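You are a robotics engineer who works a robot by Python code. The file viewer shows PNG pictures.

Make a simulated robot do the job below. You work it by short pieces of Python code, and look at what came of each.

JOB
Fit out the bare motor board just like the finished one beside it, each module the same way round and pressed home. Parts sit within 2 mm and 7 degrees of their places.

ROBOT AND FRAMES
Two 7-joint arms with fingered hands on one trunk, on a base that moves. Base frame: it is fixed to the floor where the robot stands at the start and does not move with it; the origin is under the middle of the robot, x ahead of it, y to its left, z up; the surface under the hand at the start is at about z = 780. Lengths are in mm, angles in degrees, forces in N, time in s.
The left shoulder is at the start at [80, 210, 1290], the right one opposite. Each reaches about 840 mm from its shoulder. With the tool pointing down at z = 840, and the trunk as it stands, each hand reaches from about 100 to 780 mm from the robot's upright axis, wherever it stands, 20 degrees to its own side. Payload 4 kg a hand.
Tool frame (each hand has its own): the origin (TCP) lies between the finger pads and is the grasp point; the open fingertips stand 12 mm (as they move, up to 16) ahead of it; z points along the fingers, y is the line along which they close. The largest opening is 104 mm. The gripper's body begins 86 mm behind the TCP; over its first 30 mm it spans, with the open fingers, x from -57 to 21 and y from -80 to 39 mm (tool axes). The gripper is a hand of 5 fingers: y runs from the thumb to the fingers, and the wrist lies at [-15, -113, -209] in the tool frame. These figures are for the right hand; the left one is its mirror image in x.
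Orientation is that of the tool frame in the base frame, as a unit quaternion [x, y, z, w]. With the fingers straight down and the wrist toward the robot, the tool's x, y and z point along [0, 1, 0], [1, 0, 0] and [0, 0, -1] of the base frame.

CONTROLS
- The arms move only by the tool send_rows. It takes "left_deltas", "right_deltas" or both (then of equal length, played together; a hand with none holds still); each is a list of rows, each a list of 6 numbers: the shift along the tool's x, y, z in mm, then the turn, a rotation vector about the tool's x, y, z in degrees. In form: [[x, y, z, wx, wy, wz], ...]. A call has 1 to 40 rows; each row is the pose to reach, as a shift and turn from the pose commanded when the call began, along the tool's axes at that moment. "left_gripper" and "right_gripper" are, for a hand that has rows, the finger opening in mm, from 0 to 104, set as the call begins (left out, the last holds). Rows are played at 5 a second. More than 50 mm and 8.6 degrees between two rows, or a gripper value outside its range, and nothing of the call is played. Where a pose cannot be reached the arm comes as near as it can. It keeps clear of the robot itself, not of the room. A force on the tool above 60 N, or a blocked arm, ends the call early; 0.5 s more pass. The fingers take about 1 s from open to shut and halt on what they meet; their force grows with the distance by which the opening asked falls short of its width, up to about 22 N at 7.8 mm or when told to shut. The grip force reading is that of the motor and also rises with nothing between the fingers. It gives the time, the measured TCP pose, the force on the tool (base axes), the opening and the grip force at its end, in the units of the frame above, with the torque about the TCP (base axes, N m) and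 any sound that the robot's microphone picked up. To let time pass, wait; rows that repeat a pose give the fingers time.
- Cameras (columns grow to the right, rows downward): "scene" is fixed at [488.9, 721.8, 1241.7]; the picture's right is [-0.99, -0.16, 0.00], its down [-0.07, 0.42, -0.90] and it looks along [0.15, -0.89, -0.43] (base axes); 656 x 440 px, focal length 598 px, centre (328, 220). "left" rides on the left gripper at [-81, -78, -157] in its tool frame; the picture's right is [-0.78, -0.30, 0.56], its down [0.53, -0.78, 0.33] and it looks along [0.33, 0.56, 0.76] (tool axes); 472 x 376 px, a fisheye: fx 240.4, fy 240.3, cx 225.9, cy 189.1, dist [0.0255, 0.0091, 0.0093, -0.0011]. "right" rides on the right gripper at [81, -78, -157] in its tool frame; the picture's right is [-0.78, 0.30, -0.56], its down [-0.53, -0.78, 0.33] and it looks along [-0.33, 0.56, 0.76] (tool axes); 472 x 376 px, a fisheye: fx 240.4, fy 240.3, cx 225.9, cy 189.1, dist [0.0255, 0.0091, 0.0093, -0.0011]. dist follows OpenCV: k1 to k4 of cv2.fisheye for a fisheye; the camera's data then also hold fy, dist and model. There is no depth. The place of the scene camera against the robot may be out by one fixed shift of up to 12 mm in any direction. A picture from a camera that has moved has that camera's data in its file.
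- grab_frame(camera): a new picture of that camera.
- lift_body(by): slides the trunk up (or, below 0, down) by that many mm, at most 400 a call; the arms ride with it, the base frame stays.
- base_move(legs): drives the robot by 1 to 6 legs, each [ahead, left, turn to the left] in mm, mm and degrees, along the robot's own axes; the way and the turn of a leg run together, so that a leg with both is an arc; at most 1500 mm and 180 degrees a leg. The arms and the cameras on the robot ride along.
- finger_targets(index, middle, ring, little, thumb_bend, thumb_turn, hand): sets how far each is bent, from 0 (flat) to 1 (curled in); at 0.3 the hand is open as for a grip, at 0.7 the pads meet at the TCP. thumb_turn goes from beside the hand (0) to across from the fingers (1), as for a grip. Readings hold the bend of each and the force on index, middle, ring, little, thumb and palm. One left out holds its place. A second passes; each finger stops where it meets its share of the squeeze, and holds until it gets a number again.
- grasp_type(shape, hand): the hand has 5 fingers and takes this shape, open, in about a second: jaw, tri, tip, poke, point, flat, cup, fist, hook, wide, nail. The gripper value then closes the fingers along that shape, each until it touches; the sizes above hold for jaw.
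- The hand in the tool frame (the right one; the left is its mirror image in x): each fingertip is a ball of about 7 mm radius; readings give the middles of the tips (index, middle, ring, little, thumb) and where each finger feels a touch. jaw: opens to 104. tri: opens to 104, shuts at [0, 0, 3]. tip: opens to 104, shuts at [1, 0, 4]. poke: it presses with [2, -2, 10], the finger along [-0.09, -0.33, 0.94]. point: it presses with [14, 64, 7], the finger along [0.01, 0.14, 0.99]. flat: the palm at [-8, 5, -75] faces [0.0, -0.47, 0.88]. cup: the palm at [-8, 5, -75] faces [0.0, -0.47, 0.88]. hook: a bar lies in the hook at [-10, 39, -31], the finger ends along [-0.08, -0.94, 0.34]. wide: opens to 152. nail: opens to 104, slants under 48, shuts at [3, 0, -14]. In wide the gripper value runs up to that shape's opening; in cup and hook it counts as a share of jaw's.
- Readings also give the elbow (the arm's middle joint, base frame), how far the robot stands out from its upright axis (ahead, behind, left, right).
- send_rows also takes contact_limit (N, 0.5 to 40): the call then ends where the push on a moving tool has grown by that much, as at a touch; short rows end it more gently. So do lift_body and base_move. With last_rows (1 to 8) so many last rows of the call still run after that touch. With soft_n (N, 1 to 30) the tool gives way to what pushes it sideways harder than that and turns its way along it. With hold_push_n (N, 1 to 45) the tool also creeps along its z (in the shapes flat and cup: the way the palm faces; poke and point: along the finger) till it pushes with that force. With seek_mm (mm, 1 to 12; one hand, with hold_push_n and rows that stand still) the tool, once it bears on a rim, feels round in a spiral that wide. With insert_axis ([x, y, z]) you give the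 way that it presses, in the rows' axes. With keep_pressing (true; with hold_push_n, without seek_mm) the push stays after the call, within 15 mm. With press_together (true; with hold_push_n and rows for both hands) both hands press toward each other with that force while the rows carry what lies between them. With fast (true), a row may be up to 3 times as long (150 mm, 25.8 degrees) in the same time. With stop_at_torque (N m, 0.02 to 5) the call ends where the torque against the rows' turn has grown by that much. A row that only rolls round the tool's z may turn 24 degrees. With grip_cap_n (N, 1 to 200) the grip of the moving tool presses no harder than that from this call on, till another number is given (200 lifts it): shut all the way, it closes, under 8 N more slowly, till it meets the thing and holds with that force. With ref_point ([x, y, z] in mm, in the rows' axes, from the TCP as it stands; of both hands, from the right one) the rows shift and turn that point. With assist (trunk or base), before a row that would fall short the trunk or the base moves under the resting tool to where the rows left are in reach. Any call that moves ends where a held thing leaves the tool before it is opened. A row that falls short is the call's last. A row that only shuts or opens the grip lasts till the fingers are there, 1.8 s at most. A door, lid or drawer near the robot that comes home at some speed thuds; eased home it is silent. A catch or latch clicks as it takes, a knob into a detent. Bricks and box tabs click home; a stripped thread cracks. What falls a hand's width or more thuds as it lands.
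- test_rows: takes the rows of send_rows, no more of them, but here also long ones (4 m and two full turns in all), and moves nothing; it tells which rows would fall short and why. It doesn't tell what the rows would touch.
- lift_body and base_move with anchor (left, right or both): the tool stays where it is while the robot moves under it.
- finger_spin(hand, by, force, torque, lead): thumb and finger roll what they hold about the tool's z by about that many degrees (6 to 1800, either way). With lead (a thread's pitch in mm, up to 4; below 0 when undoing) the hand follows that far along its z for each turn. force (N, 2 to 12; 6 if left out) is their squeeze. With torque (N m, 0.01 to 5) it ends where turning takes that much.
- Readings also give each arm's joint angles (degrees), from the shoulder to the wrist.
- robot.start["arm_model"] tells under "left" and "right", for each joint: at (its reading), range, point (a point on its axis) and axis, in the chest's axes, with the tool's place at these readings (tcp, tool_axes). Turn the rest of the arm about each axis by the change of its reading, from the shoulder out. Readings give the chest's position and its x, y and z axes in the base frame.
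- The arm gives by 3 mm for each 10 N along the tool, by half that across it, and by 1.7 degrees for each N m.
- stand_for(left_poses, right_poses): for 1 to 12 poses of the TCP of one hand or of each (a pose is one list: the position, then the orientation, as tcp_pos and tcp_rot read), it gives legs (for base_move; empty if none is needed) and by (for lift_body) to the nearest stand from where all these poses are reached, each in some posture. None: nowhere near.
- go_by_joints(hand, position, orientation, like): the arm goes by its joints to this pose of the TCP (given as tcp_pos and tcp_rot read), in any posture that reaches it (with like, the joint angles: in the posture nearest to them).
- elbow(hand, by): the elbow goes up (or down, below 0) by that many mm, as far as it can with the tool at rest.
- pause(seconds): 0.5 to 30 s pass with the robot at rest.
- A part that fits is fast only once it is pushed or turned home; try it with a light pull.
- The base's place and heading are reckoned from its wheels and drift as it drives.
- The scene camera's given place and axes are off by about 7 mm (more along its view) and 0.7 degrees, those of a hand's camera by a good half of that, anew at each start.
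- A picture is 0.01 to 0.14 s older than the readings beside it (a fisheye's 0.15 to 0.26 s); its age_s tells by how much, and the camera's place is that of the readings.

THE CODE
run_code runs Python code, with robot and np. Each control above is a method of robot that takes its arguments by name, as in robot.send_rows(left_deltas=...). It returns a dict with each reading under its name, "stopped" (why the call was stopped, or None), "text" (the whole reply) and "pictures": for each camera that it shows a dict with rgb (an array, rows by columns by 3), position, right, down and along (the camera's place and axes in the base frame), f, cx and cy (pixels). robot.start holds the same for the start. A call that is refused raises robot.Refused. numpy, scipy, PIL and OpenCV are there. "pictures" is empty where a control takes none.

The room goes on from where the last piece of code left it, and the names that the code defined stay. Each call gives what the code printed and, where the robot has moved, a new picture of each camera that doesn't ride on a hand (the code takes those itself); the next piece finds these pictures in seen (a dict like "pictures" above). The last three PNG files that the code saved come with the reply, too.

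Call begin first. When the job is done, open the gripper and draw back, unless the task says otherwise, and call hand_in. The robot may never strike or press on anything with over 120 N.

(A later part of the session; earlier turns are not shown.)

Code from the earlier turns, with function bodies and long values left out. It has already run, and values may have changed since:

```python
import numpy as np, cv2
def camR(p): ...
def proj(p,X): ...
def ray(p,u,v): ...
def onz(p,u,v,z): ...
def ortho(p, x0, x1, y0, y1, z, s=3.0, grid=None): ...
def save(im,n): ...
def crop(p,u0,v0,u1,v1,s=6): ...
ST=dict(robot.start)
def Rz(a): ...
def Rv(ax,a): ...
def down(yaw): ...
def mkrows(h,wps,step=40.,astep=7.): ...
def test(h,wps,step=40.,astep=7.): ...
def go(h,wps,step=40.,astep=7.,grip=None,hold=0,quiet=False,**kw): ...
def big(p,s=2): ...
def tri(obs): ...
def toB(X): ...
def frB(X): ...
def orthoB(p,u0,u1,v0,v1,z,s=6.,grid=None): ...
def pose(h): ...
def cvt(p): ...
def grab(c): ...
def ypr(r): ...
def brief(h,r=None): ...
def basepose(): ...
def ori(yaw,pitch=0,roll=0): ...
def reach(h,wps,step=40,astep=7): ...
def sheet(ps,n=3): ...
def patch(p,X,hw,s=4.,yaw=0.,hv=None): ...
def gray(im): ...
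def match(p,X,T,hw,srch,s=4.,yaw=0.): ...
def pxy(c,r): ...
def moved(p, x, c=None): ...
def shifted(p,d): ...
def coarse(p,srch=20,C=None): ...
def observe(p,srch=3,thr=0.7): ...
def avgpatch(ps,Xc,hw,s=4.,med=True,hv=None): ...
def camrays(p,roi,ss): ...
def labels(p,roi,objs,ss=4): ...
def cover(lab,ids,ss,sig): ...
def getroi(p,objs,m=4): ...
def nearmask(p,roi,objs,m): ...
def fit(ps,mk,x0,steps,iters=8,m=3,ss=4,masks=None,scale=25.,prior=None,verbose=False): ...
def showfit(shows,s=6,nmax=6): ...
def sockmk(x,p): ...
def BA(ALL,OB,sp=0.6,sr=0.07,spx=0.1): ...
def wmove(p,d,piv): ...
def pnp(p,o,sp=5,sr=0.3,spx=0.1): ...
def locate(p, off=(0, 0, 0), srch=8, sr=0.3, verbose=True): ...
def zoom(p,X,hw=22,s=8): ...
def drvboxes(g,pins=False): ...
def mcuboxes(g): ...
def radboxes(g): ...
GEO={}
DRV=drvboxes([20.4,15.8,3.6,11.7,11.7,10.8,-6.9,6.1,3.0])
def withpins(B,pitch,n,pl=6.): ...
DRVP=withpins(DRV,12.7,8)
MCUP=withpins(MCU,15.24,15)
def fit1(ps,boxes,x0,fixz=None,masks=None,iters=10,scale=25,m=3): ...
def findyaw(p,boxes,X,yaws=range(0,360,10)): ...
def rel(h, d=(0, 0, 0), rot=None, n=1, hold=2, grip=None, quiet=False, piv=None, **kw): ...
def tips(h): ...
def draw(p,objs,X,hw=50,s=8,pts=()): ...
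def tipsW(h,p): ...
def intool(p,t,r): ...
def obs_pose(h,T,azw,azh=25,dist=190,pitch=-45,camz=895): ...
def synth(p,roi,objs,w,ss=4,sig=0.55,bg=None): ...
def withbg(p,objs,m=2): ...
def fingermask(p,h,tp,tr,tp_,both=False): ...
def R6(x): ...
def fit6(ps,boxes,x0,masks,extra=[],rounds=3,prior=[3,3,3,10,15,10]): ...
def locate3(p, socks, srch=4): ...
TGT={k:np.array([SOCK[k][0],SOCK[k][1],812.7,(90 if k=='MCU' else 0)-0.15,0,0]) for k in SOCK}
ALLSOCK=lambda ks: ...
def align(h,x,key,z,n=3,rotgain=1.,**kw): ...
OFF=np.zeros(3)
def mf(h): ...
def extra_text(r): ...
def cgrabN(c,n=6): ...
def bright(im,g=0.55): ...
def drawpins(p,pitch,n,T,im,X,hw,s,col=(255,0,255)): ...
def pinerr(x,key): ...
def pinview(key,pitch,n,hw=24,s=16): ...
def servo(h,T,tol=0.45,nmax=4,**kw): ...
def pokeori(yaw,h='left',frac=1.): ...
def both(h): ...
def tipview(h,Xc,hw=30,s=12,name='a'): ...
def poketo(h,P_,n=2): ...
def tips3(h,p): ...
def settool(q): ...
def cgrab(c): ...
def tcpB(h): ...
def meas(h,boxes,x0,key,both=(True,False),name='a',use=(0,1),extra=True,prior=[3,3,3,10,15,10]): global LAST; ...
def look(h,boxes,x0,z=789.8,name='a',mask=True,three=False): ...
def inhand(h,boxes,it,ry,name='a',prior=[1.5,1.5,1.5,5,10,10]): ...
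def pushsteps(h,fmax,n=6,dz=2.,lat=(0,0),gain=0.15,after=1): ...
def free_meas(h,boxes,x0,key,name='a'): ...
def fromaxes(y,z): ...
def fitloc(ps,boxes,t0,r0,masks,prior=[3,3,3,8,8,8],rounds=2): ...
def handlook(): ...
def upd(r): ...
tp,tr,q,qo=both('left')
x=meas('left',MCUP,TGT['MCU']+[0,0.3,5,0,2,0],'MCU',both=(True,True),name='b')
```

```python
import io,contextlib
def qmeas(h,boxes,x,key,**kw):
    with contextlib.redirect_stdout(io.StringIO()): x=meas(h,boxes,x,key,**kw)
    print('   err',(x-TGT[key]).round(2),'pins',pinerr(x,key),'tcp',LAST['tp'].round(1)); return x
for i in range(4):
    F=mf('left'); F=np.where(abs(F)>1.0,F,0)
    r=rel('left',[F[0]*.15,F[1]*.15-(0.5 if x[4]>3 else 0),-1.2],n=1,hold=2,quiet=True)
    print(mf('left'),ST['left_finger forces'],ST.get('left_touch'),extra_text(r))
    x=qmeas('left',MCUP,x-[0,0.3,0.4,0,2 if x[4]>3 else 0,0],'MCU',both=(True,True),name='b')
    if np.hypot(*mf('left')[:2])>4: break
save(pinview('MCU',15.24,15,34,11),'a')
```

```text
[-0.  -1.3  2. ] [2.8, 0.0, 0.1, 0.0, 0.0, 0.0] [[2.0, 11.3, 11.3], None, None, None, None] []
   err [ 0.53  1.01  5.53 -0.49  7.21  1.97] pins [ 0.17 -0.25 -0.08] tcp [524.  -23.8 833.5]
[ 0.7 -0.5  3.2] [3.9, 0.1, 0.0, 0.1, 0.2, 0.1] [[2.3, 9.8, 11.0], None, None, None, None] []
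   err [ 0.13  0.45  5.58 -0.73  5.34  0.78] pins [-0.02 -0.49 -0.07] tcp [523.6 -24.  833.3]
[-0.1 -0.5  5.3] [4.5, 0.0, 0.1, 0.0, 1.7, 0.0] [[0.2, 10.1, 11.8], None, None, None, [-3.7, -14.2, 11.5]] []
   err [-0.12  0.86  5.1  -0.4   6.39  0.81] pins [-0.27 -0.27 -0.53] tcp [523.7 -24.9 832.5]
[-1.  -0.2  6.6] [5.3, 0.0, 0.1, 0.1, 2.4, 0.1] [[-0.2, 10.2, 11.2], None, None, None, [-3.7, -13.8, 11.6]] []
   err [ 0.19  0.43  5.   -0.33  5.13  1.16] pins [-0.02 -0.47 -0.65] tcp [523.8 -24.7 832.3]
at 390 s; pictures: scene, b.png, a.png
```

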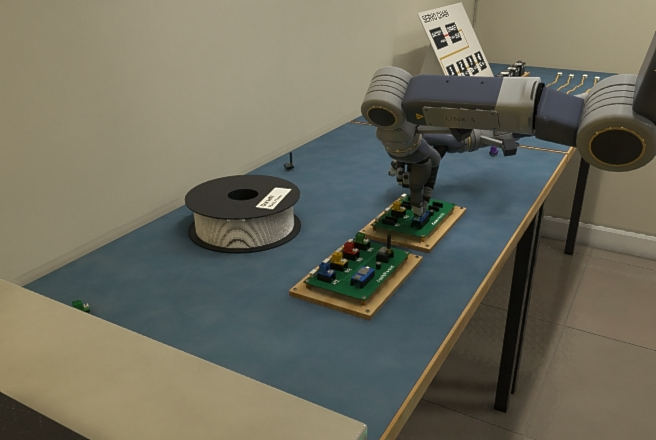

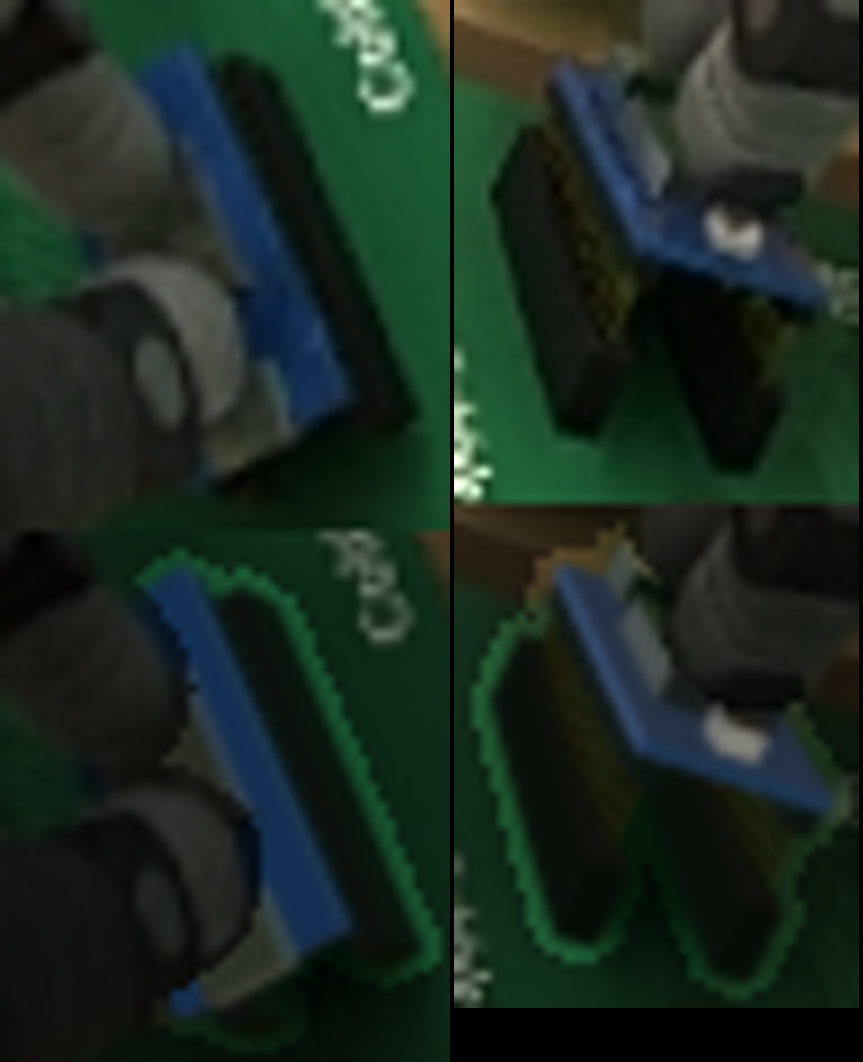

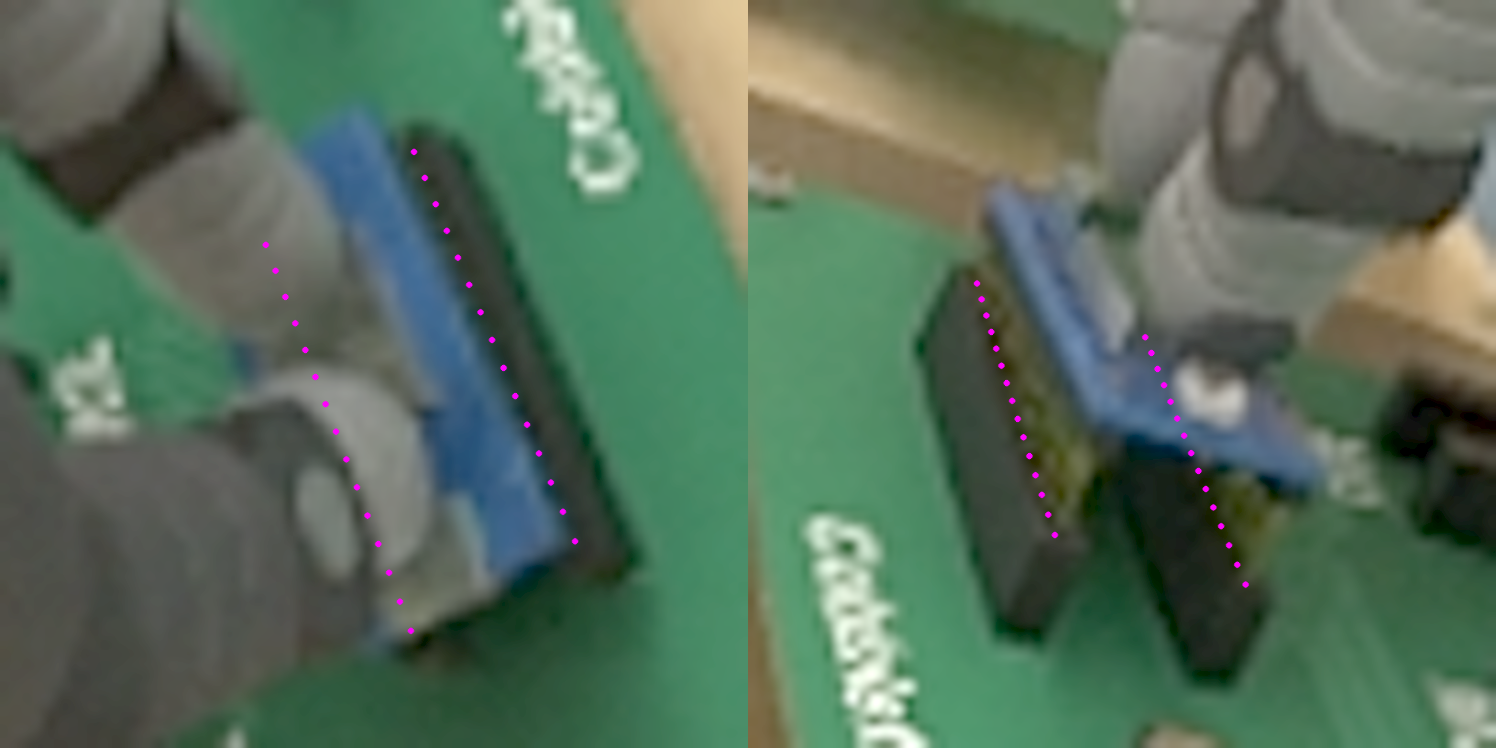

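```python
p,_=pose('left'); piv=p+(x[:3]+[0,0,-8]-LAST['tp'])
r=rel('left',[0,0,0],Rv([1,0,0],4),n=2,hold=2,piv=piv,quiet=True); print(mf('left'),ST['left_finger forces'])
x=qmeas('left',MCUP,x-[0,0.5,0.2,0,4,0],'MCU',both=(True,True),name='b')
for i in range(6):
    F=mf('left'); F=np.where(abs(F)>1.0,F,0)
    r=rel('left',[F[0]*.15,F[1]*.15,-1.5],n=1,hold=2,quiet=True)
    print(mf('left'),ST['left_finger forces'],ST.get('left_touch'),extra_text(r))
    x=qmeas('left',MCUP,x-[0,0,0.4,0,0,0],'MCU',both=(True,True),name='b')
    if np.hypot(*mf('left')[:2])>4 or 'snap' in r['text'] or mf('left')[2]>20 or abs(x[4])>7: break
save(pinview('MCU',15.24,15,34,11),'a')
```

```text
[-0.4 -0.8  6.6] [5.9, 0.0, 0.0, 0.0, 2.1, 0.1]
   err [ 0.2  -0.13  4.7  -0.26  2.01  3.06] pins [-0.34 -0.48 -0.98] tcp [523.7 -25.9 832.6]
[-0.4 -0.5  6.7] [5.9, 0.0, 0.1, 0.0, 2.7, 0.0] [[-0.5, 9.7, 11.0], None, None, None, [-3.3, -14.0, 11.8]] []
   err [ 0.19  0.01  4.32 -0.51  1.91  1.11] pins [-0.01 -0.33 -1.37] tcp [523.6 -26.3 831.8]
[-0.4 -0.6  9.5] [6.2, 0.0, 0.0, 0.0, 3.5, 0.0] [[-0.7, 8.7, 10.8], None, None, None, [-2.9, -14.2, 11.6]] []
   err [-0.05 -0.04  3.73 -0.79  0.81  0.36] pins [-0.12 -0.19 -1.97] tcp [523.3 -26.6 831.2]
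[-0.6  0.7 11.1] [6.4, 0.0, 0.1, 0.0, 4.7, 0.0] [[-0.2, 9.8, 10.4], None, None, None, [-3.2, -13.6, 11.9]] []
   err [-0.09  0.48  3.19 -0.04  3.57 -0.91] pins [ 0.07 -0.14 -2.49] tcp [523.4 -26.3 829.9]
[-1.4 -1.9  2.1] [1.7, 0.0, 0.0, 0.1, 2.4, 0.0] [[-0.8, 8.5, 11.0], None, None, None, [-4.2, -12.9, 9.5]] ['stopped in row 2 (left hand): the held thing left the tool; the commanded pose is now the measured one']
   err [ 0.3   0.18  1.8   0.43 -4.33  2.12] pins [-0.08  0.94 -3.87] tcp [524.  -28.  828.7]
[-0.2 -2.3  4.9] [3.3, 0.0, 0.0, 0.0, 4.2, 0.1] [[-0.9, 7.5, 10.7], None, None, None, [-4.1, -14.4, 11.2]] []
   err [ 0.38 -0.19  1.55  1.31 -2.91  3.39] pins [-0.23  0.31 -4.12] tcp [524.  -28.4 828.7]
[-0.5 -1.1  7.7] [6.4, 0.1, 0.0, 0.0, 4.7, 0.0] [[-2.0, 9.9, 9.9], None, None, None, [-3.3, -13.9, 9.7]] []
   err [ 0.21 -0.14  1.5   0.84 -2.71  2.91] pins [-0.31  0.33 -4.18] tcp [524.  -28.7 828.6]
at 396 s; pictures: scene, b.png, a.png
```

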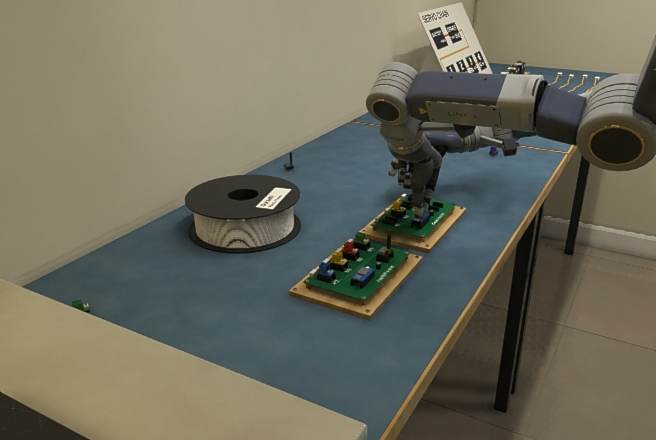

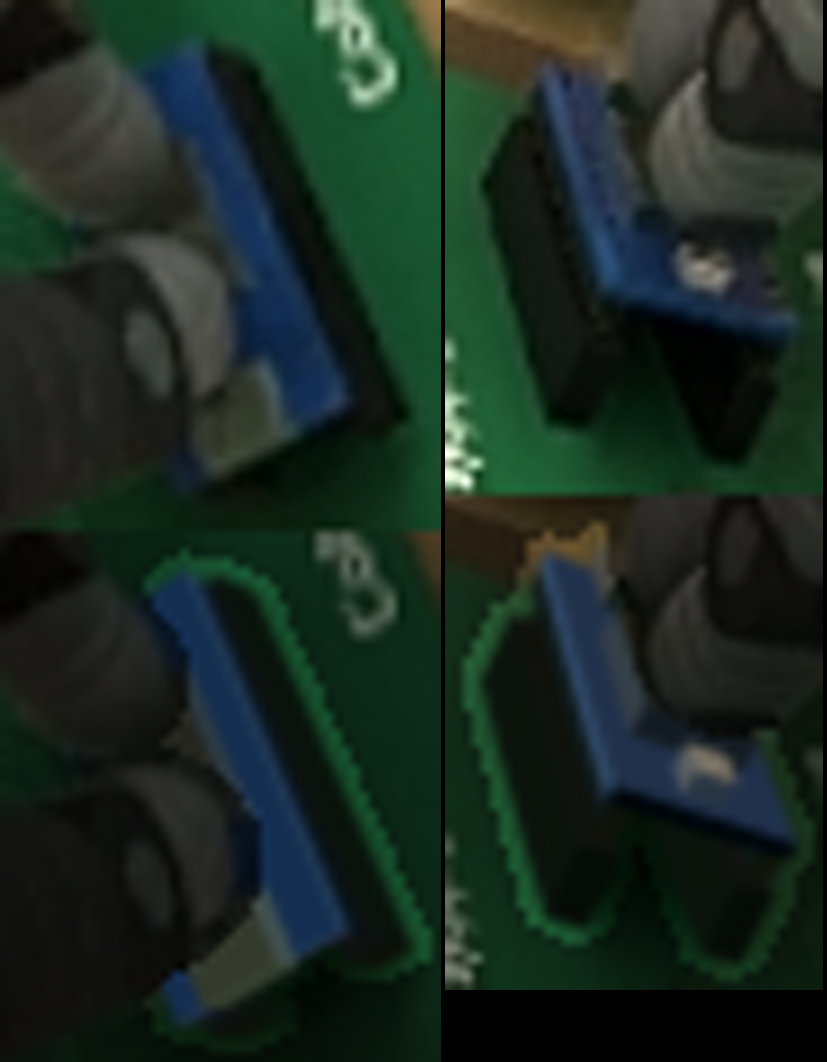

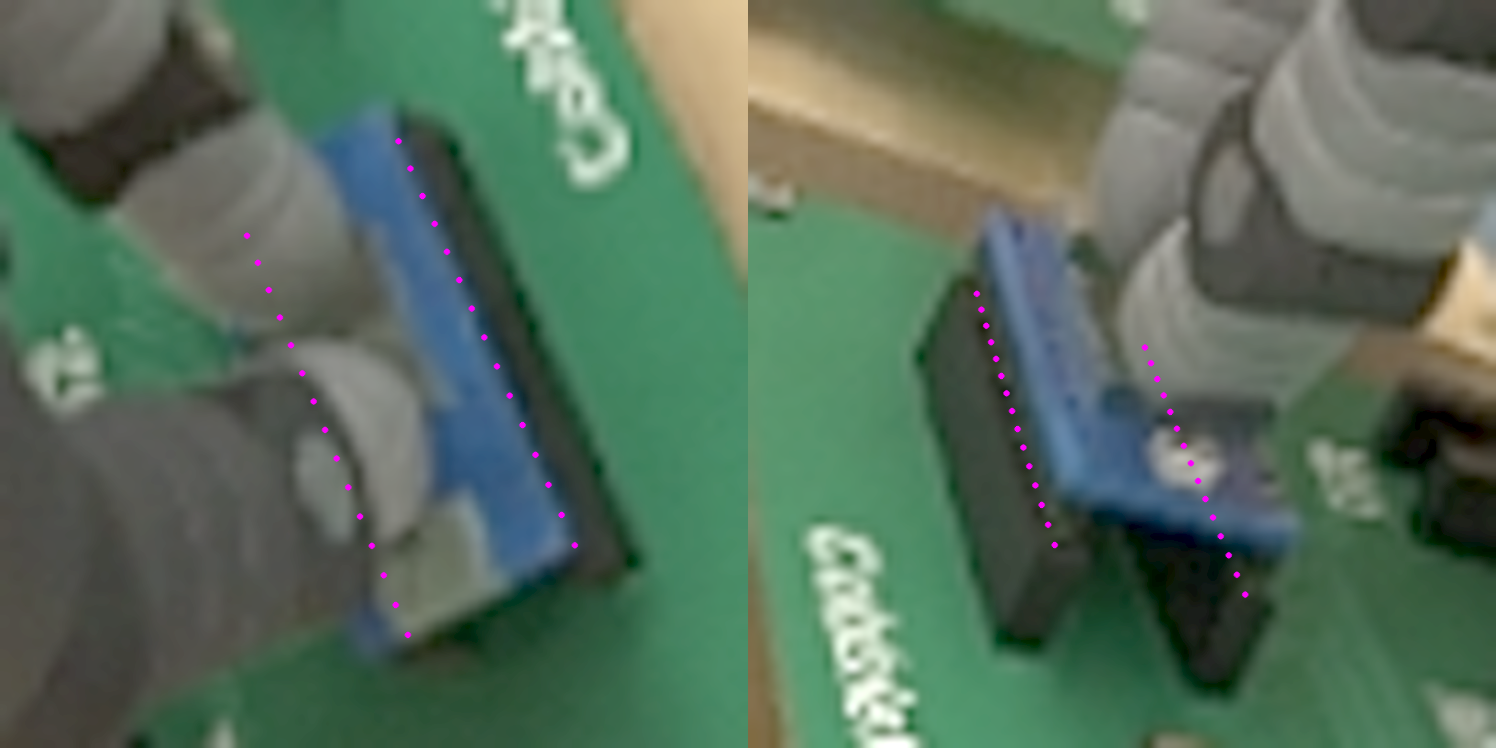

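```python
p,_=pose('left'); piv=p+(x[:3]+[0,0,0]-LAST['tp'])
r=rel('left',[0,0,0],Rv([1,0,0],-5),n=2,hold=2,piv=piv,quiet=True); print(mf('left'),ST['left_finger forces'],extra_text(r))
sn='snap' in r['text']
for i in range(7):
    F=mf('left'); F=np.where(abs(F)>1.0,F,0)
    r=rel('left',[F[0]*.15,F[1]*.15,-1.5],n=1,hold=2,quiet=True)
    print(mf('left'),ST['left_finger forces'],ST.get('left_touch'),extra_text(r)); sn|='snap' in r['text']
    x=qmeas('left',MCUP,x-[0,0,0.2,0,0,0],'MCU',both=(True,True),name='b')
    if np.hypot(*mf('left')[:2])>4.5 or (sn and mf('left')[2]>15) or mf('left')[2]>22 or abs(x[4])>7: break
save(pinview('MCU',15.24,15,34,11),'a')
```

```text
[-1.1 -0.3  8.3] [5.5, 0.0, 0.1, 0.0, 7.6, 0.1] []
[-0.9  0.3 10.4] [7.0, 0.0, 0.0, 0.0, 8.1, 0.0] [[-2.3, 11.1, 11.3], None, None, None, [-2.7, -14.2, 9.5]] ['heard: snap']
   err [0.23 0.15 0.71 0.89 0.87 1.96] pins [-0.11 -0.01 -4.98] tcp [523.7 -26.5 828.1]
[-0.2 -0.5 11.1] [6.0, 0.0, 0.0, 0.0, 11.1, 0.0] [[-3.7, 13.1, 11.8], None, None, None, [-3.3, -13.3, 10.5]] []
   err [-0.09 -0.09  0.7  -0.14  1.11  0.41] pins [-0.17 -0.28 -5.  ] tcp [523.6 -26.3 827.4]
[-1.1  0.  14.5] [6.1, 0.1, 0.0, 0.0, 12.7, 0.1] [[-2.5, 11.4, 12.1], None, None, None, [-2.7, -13.1, 9.7]] []
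   err [-0.09  0.16  0.55 -0.06  1.13  0.17] pins [-0.12 -0.04 -5.15] tcp [523.9 -26.6 827.1]
[-0.  -0.1 15.4] [9.4, 0.0, 0.0, 0.1, 11.7, 0.0] [[-3.0, 11.2, 12.2], None, None, None, [-2.9, -14.0, 9.9]] []
   err [-0.1  -0.09  0.38 -0.16  0.98  0.29] pins [-0.15 -0.27 -5.32] tcp [523.7 -27.  826.8]
at 402 s; pictures: scene, b.png, a.png
```

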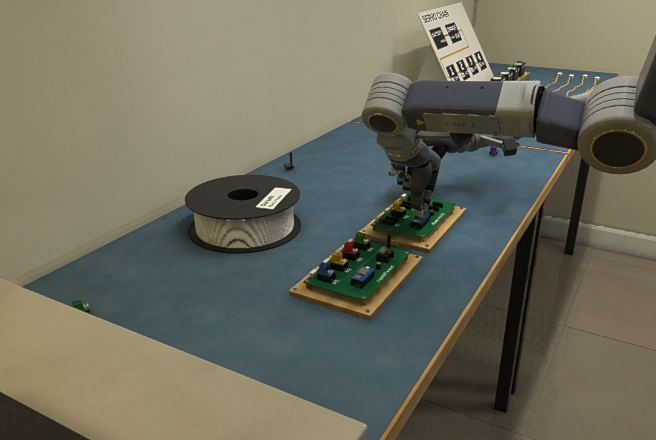

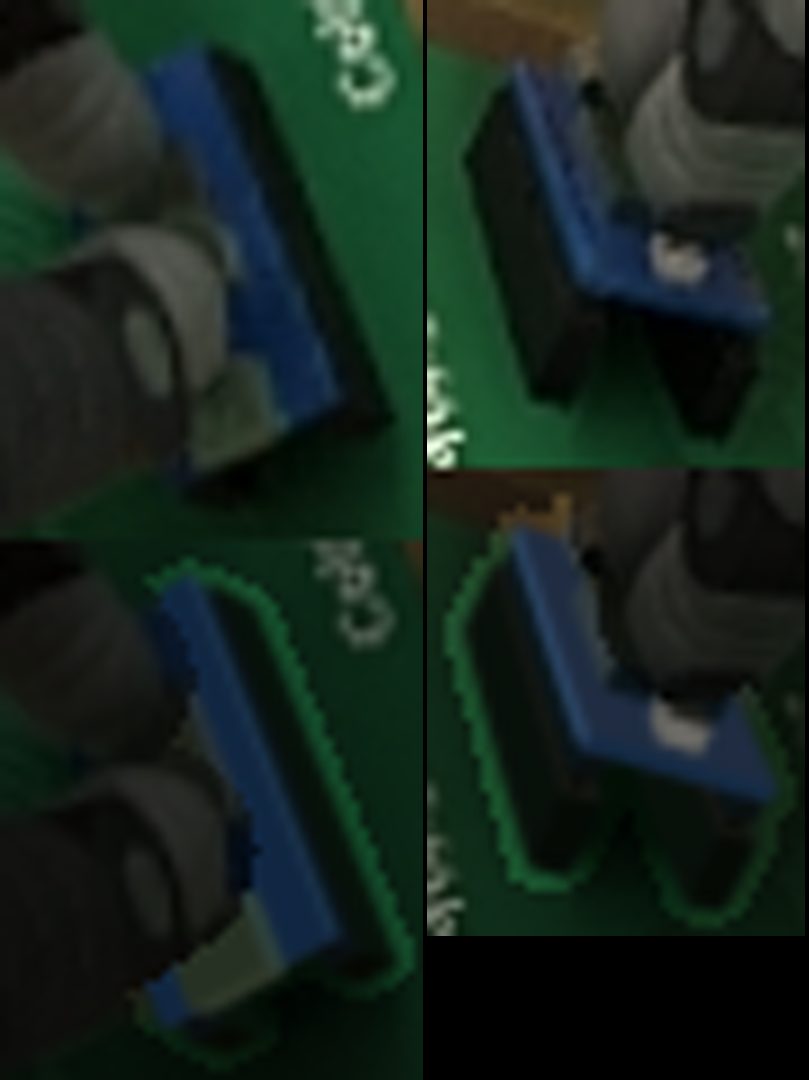

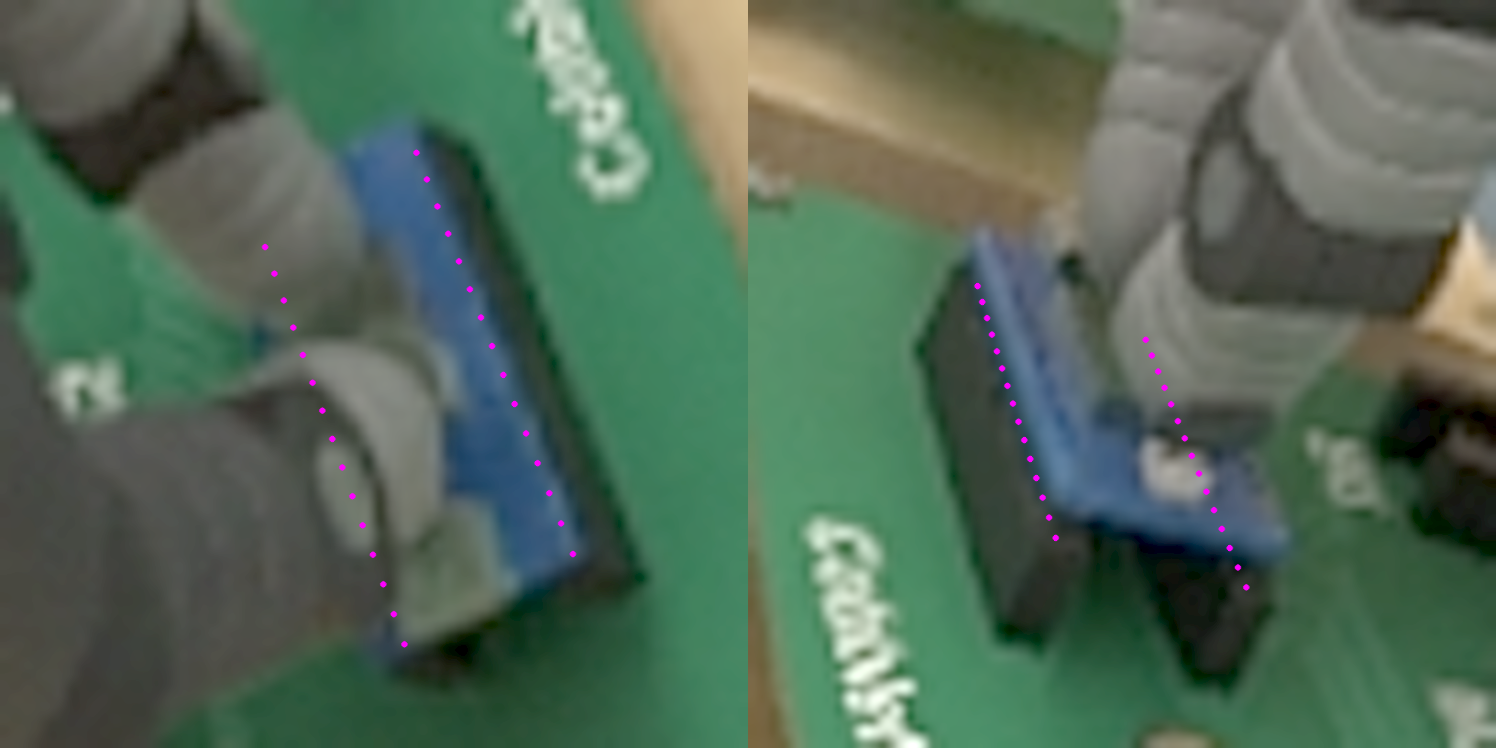

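```python
rel('left',[0,0,50],n=5,hold=3)
x=free_meas('left',MCUP,TGT['MCU'],'MCU')
go('left',[([520,20,930],ori(-60)),([500,230,980],ori(0))],grip=24)
go('right',[([590,-190,900],ori(40,-40)),([600,-380,920],ori(0,-10))],hold=1,grip=24)
wps=[([680,-480,900],ori(0,-20))]; print(reach('right',wps)[1][:300])
```

```text
left pos [523.6 -27.1 868.7] ypr [-90.2  -1.6   0.1] F [0.1 1.2 0.9] w 4.4 gf 0.0 ff [0.0, 0.1, 0.1, 0.1, 0.1, 0.0] J [-42.  35.  50.  70.  13. -95. -91.] stopped: None
 feats ['w3', 'w4', 'M1', 'M2', 'M3', 'M4', 't1', 't2', 't3', 't4', 'cap'] [ 0.23  0.08  1.21  0.02 -0.02 -0.01] [0.42 0.08 0.17 0.04 0.09 0.07 0.04 0.06 0.11 0.08 0.22]
err [-0.15  0.18 -0.48  0.27  0.02  0.63] pins [-0.26  0.17 -6.18] rms 7.3
left pos [499.8 229.4 977.9] ypr [ 0.2 -0.   0.3] F [-0.2 -0.2 -0.1] w 21.3 gf 0.0 ff [0.1, 0.0, 0.1, 0.0, 0.0, 0.0] J [-48.  26.  73. 116.  -7. -90. -34.] stopped: None
right pos [ 601.2 -379.   920.9] ypr [-0.2 -9.9 -0.1] F [ 0.2 -0.2  0.2] w 22.7 gf 0.0 ff [0.0, 0.0, 0.1, 0.0, 0.0, 0.0] J [ 16.  18.  13.  89.  18. -65. -31.] stopped: None
every row is in reach
right fingertips at the last pose, as now bent (base frame): [[483.0, -696.0, 901.0], [444.0, -691.0, 942.0], [433.0, -704.0, 948.0], [426.0, -714.0, 954.0], [449.0, -684.0, 889.0]]
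at 410 s; pictures: scene, a.png
```

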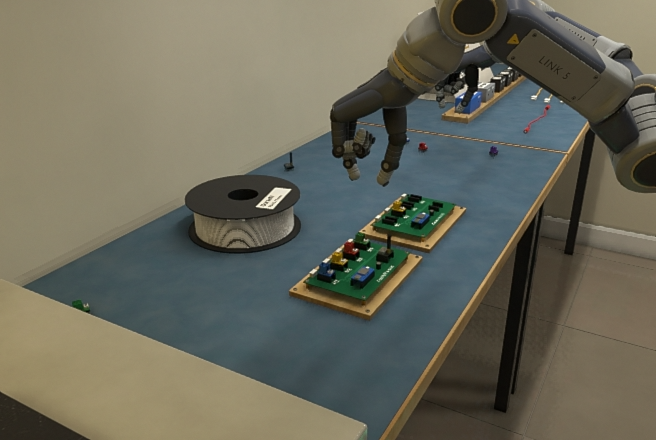

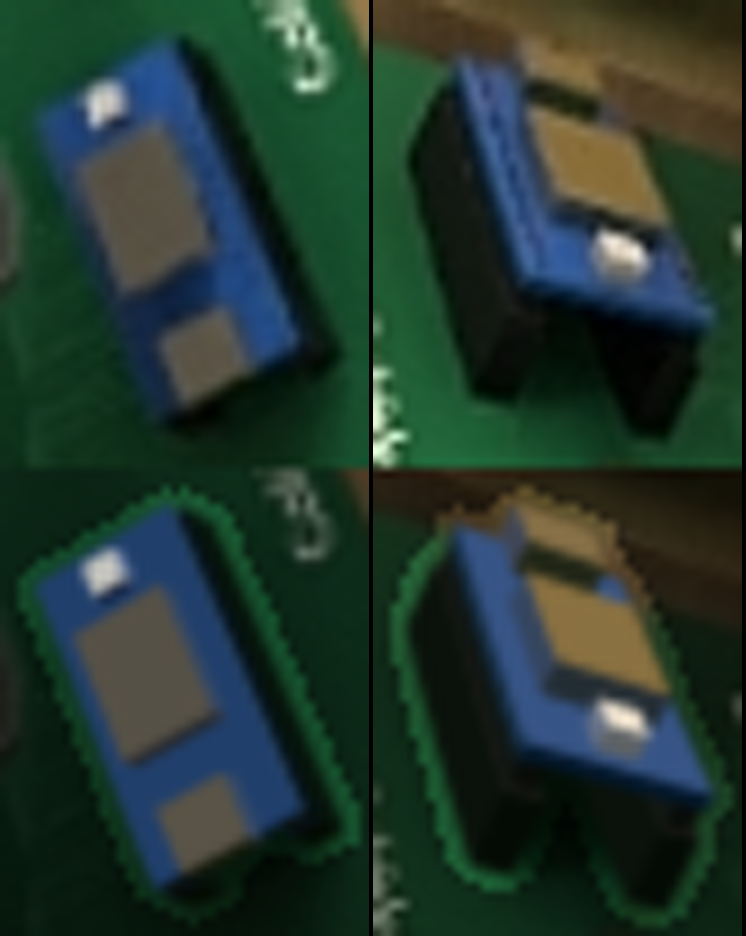

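```python
go('right',[([720,-520,900],ori(0,-15))],hold=4)
p=cgrab('right'); save(big(p),'a'); save(bright(ortho(p,640,800,-560,-400,790,5,20),.7),'b')
print(basepose())
```

```text
right pos [ 718.6 -521.6  898.6] ypr [  0.3 -14.9   0.1] F [ 0.8 -0.4  0.2] w 22.7 gf 0.0 ff [0.0, 0.1, 0.1, 0.0, 0.0, 0.1] J [ 30.  50.  16.  35.  30. -48. -59.] stopped: None
(array([ 48.5, -27.4]), 0.5)
at 413 s; pictures: scene, a.png, b.png
```

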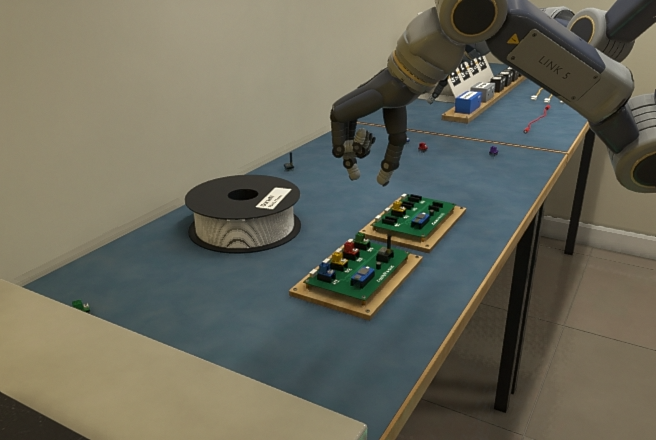

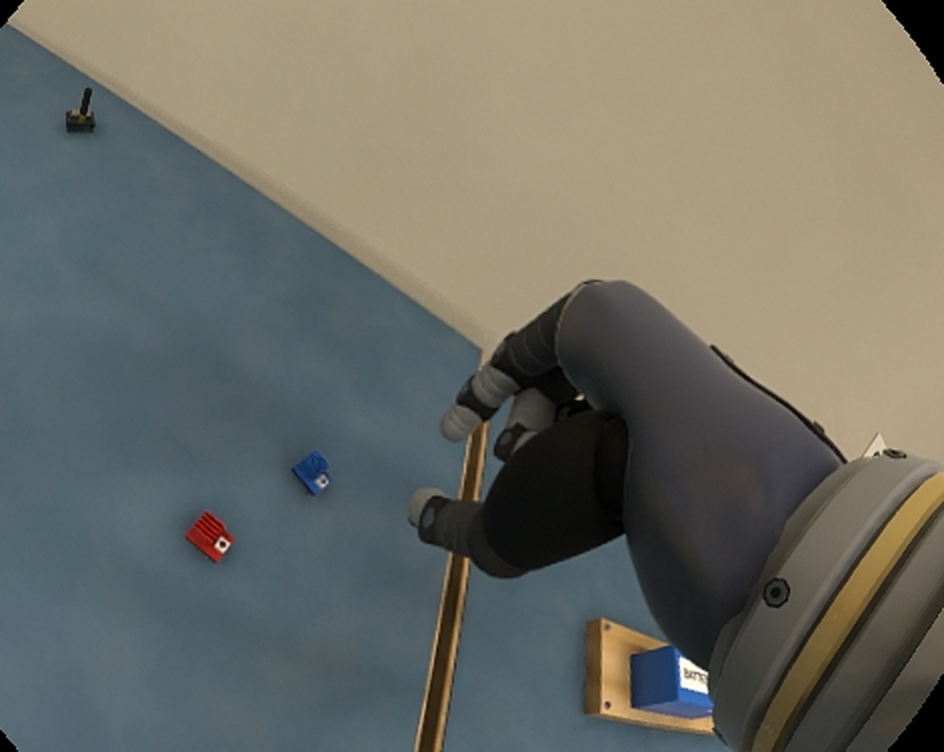

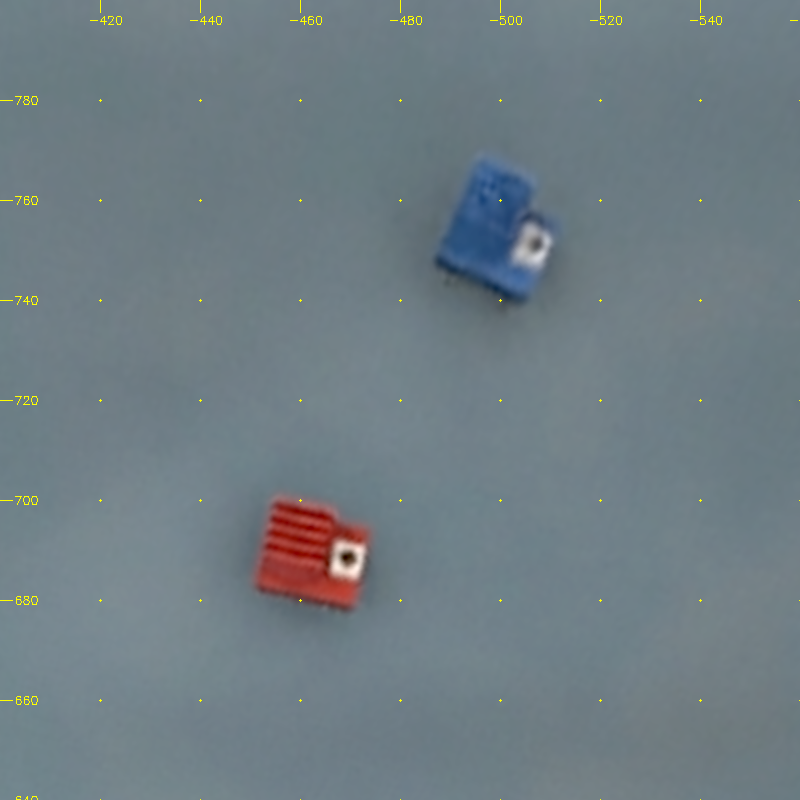

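```python
LOOSE={}
for k,x0 in dict(red=[689,-462,78],blue=[751,-499,65]).items():
    x,sd,rms,sh=fit1([p],DRVP,x0,fixz=789.8); LOOSE[k]=x; print(k,x.round(2),rms)
s=grab('scene')
for uv in[(500,411),(570,254),(514,393)]: print(onz(s,*uv,0).round())
print(onz(p,80/2,124/2,790))
save(bright(crop(s,440,180,656,440,4),.6),'b')
print(reach('right',[([450,-380,1000],ori(40,25,0))])[1][:100])
```

```text
red [ 688.81 -462.36   77.68] 7.0878990738427445
blue [ 752.01 -499.82   64.01] 5.234251055542329
[ 435. -554.    0.]
[  433. -1651.     0.]
[ 419. -650.    0.]
[ 896.11171393 -204.06385923  790.        ]
every row is in reach
right fingertips at the last pose, as now bent (base frame): [[302.0, -509.0,
at 413 s; pictures: scene, b.png
```

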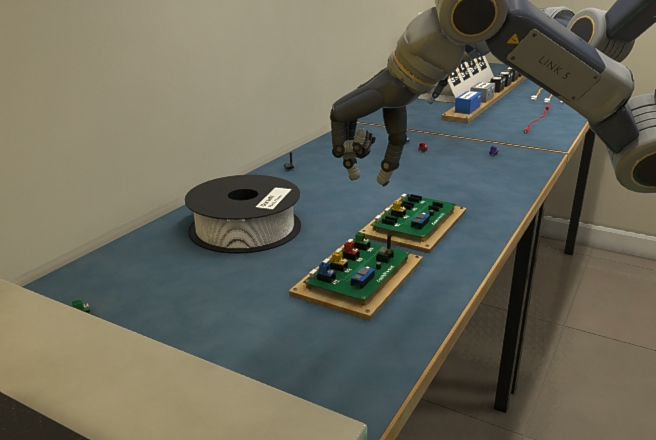

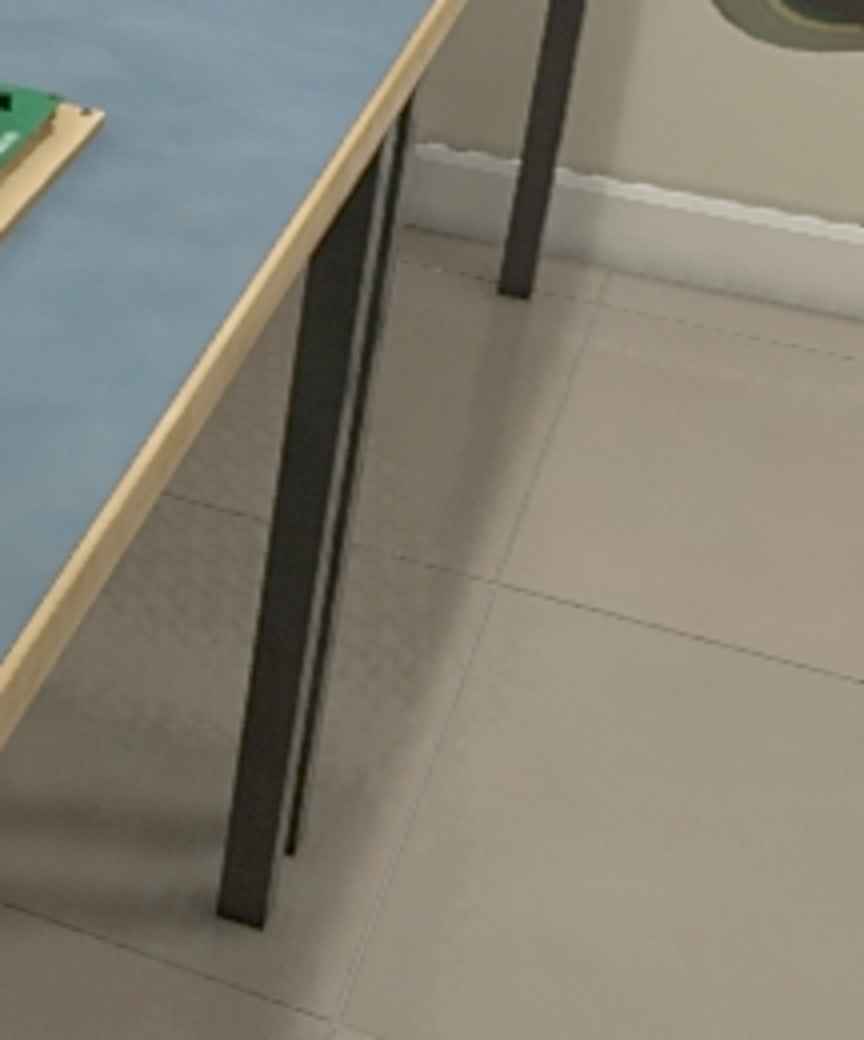

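```python
print(pose('left'),pose('right'))
print(LOOSE, OFF)
print(DRV, DRVP[:6] if hasattr(DRVP,'__len__') else DRVP)
print(GEO)
```

```text
(array([501.60488321, 228.23889051, 978.        ]), Rotation.from_matrix(array([[-0.00309498,  0.99999502,  0.00062193],
                            [ 0.99998542,  0.00309219,  0.00442734],
                            [ 0.00442539,  0.00063563, -0.99999001]]))) (array([ 718.55258484, -521.58089768,  898.6       ]), Rotation.from_matrix(array([[-0.00593491,  0.96626005,  0.2575001 ],
                            [ 0.99998017,  0.00519182,  0.00356559],
                            [ 0.00210839,  0.25751616, -0.96627169]])))
{'red': array([ 688.8055613 , -462.36088964,   77.67696109]), 'blue': array([ 752.01202328, -499.81888334,   64.00963884])} [0. 0. 0.]
[(-10.2, 10.2, -7.9, 7.9, -1.6, 0, 1), (-2.2499999999999996, 9.45, -5.85, 5.85, 0, 2, 2), (-2.2499999999999996, 9.45, -5.85, -4.65, 2, 10.8, 3), (-2.2499999999999996, 9.45, -3.225, -2.025, 2, 10.8, 3), (-2.2499999999999996, 9.45, -0.6, 0.6, 2, 10.8, 3), (-2.2499999999999996, 9.45, 2.025, 3.225, 2, 10.8, 3), (-2.2499999999999996, 9.45, 4.65, 5.85, 2, 10.8, 3), (-9.95, -3.8500000000000005, -3.05, 3.05, 0, 3.0, 4), (-8.3, -5.5, -1.4, 1.4, 3.0, 3.5, 5), (-10.2, 10.2, -7.619999999999999, -5.08, -4.1, -1.6, 6), (-10.2, 10.2, 5.08, 7.619999999999999, -4.1, -1.6, 6)] [(-10.2, 10.2, -7.9, 7.9, -1.6, 0, 1), (-2.2499999999999996, 9.45, -5.85, 5.85, 0, 2, 2), (-2.2499999999999996, 9.45, -5.85, -4.65, 2, 10.8, 3), (-2.2499999999999996, 9.45, -3.225, -2.025, 2, 10.8, 3), (-2.2499999999999996, 9.45, -0.6, 0.6, 2, 10.8, 3), (-2.2499999999999996, 9.45, 2.025, 3.225, 2, 10.8, 3)]
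{'M2': array([20.88255268, 15.86726732,  3.8874246 , 11.93333409, 11.61044445, 10.80798084, -6.59121764,  6.13526054,  3.05640692]), 'M3': array([19.81513427, 15.7955896 ,  3.48826449, 11.47252936, 11.53189815, 10.87222781, -7.00643734,  6.02120831,  2.93475737]), 'M1': array([20.5499401 , 15.77809628,  3.97866538, 11.75802879, 11.73786133, 10.72440701, -6.60151769,  6.09076395,  3.08089495]), 'MCU': array([ 38.27188899,  18.40173137,  16.2795586 ,   7.6630207 ,   8.52145095,   3.66806654,  -1.89741787,  15.91448082,  11.55759312,   3.45445183,
       -14.89718536,   4.11474964,   2.70456903]), 'RAD': array([17.76205601, 23.52191544,  2.81008365, 10.08983716, 16.3193167 ,  4.57400586, -5.63328363,  4.86429574, 39.40427122])}
at 413 s; pictures: none, as the robot has not moved
```

```python
def pinchT(h,x,z,cx=3.6,sgn=-90,pitch=0):
    r=ori(x[2]+sgn,pitch); c=np.array([x[0],x[1],z])+Rz(x[2]).apply([cx,0,0])
    return c-r.apply([(-1 if h=='left' else 1),0,0]),r
T,r=pinchT('right',LOOSE['red'],799.3)
print(T,ypr(r))
print(reach('right',[(T+[0,0,40],r),(T,r),(T+[0,0,60],r),([520,-215,860],ori(-30)),([520,-215,799],ori(-30))]))
print(reach('left',[([520,-215,900],ori(-30)),([520,-215,799],ori(-30))]))
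go('right',[(T+[0,0,35],r)],grip=26,hold=4)
x,it,p=look('right',DRV,LOOSE['red'])
save(big(p),'b')
```

```text
[ 689.36046174 -459.82079407  799.3       ] [-12.3   0.    0. ]
(True, 'every row is in reach\nright fingertips at the last pose, as now bent (base frame): [[424.0, -398.0, 795.0], [403.0, -387.0, 845.0], [389.0, -395.0, 853.0], [380.0, -401.0, 860.0], [400.0, -369.0, 795.0]]')
(True, 'every row is in reach\nleft fingertips at the last pose, as now bent (base frame): [[420.0, -398.0, 798.0], [413.0, -375.0, 849.0], [423.0, -362.0, 858.0], [431.0, -355.0, 864.0], [395.0, -368.0, 799.0]]')
right pos [ 689.4 -460.5  832.9] ypr [-12.5  -0.2  -0.3] F [-0.8 -0.4  0.6] w 26.3 gf 0.1 ff [0.0, 0.1, 0.0, 0.0, 0.1, 0.0] J [ 21.  43.  12.  41.   5. -48. -22.] stopped: None
module [ 688.62 -463.04   77.72] rms 6.0 in tool [-2.09  0.57 43.15] rel yaw 90.3
at 414 s; pictures: scene, a.png, b.png
```

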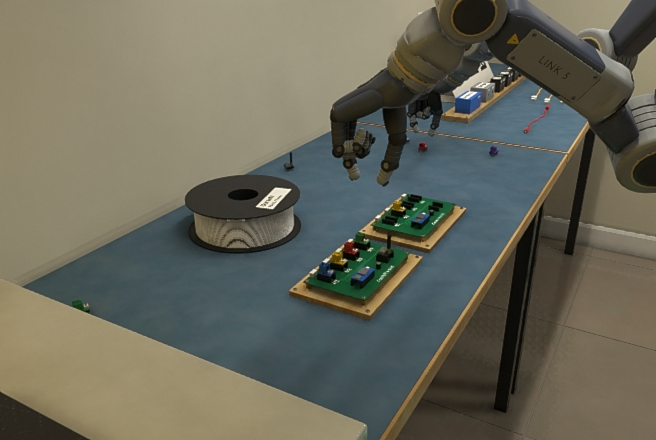

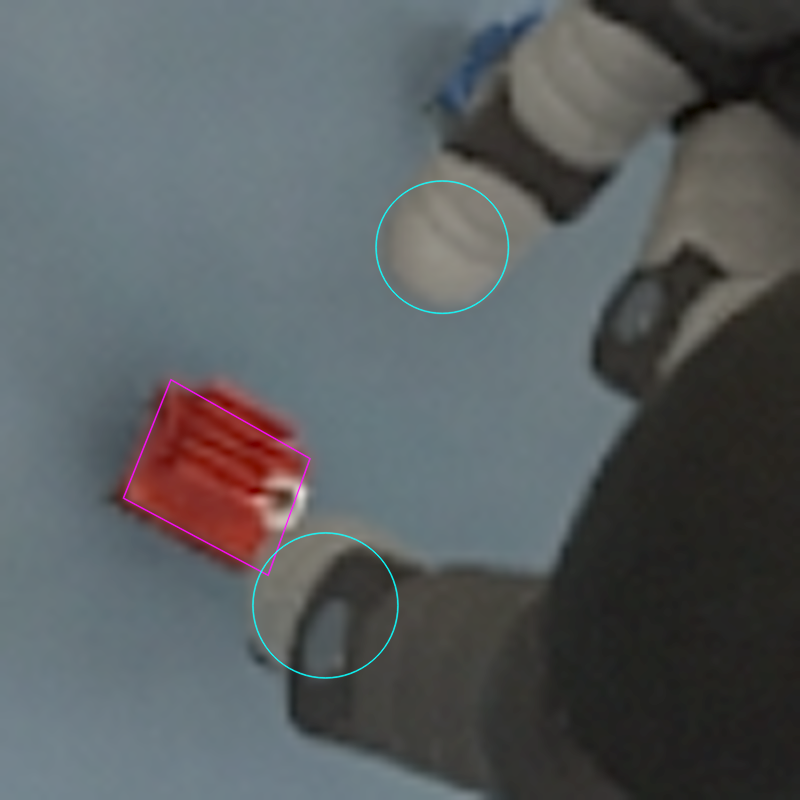

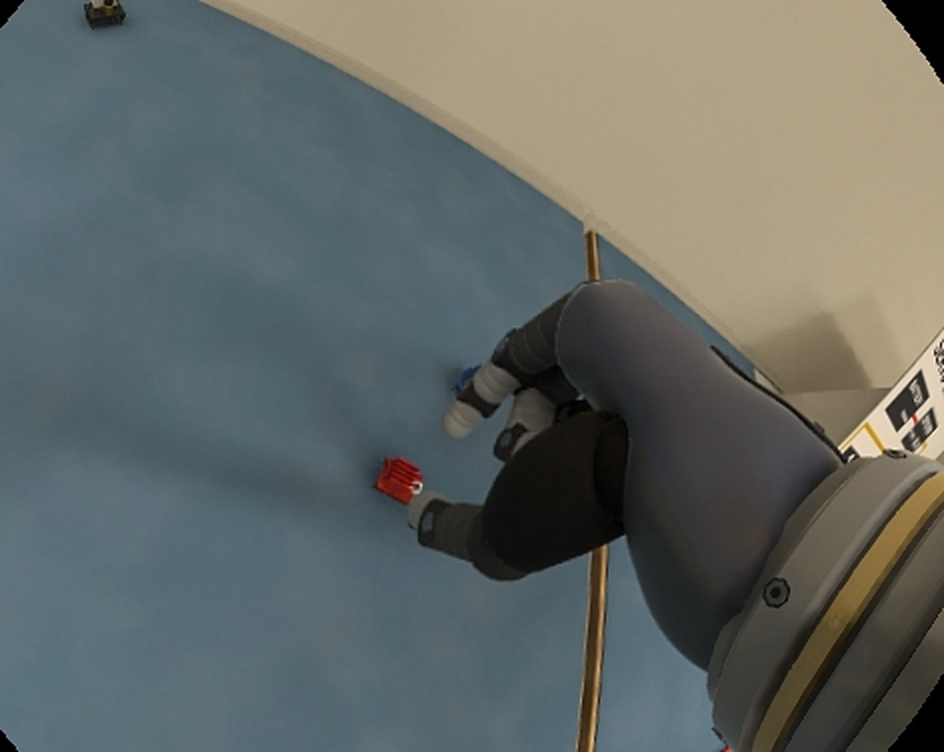

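```python
def corr(h,it,want,n=None,hold=3,**kw):
    p,r=pose(h); d=r.apply(np.array(it)-np.array(want))
    return rel(h,d,n=n or int(np.linalg.norm(d)//10+1),hold=hold,**kw)
corr('right',it,[-2.6,0,21])
x,it,p=look('right',DRV,x)
corr('right',it,[-2.6,0,9.8])
x,it,p=look('right',DRV,x,name='b')
print(tips('right'))
```

```text
right pos [ 691.2 -459.3  812.4] ypr [-12.5  -0.2  -0.3] F [ 0.3 -0.5 -1.3] w 26.3 gf 0.1 ff [0.1, 0.0, 0.0, 0.0, 0.0, 0.1] J [ 21.  44.  12.  36.   5. -43. -23.] stopped: None
module [ 689.34 -462.54   79.61] rms 5.5 in tool [-3.86 -0.99 22.55] rel yaw 92.1
right pos [ 690.2 -459.6  801.8] ypr [-12.5  -0.2  -0.3] F [ 0.9  0.5 -0.7] w 26.3 gf 0.1 ff [0.1, 0.0, 0.0, 0.0, 0.1, 0.1] J [ 22.  44.  12.  33.   6. -41. -24.] stopped: None
module [ 689.33 -462.02   78.94] rms 5.7 in tool [-2.8  -0.7   9.03] rel yaw 91.4
[[ -0.3  20.5   4.5]
 [ -0.3 -21.3   2.8]]
at 417 s; pictures: scene, a.png, b.png
```

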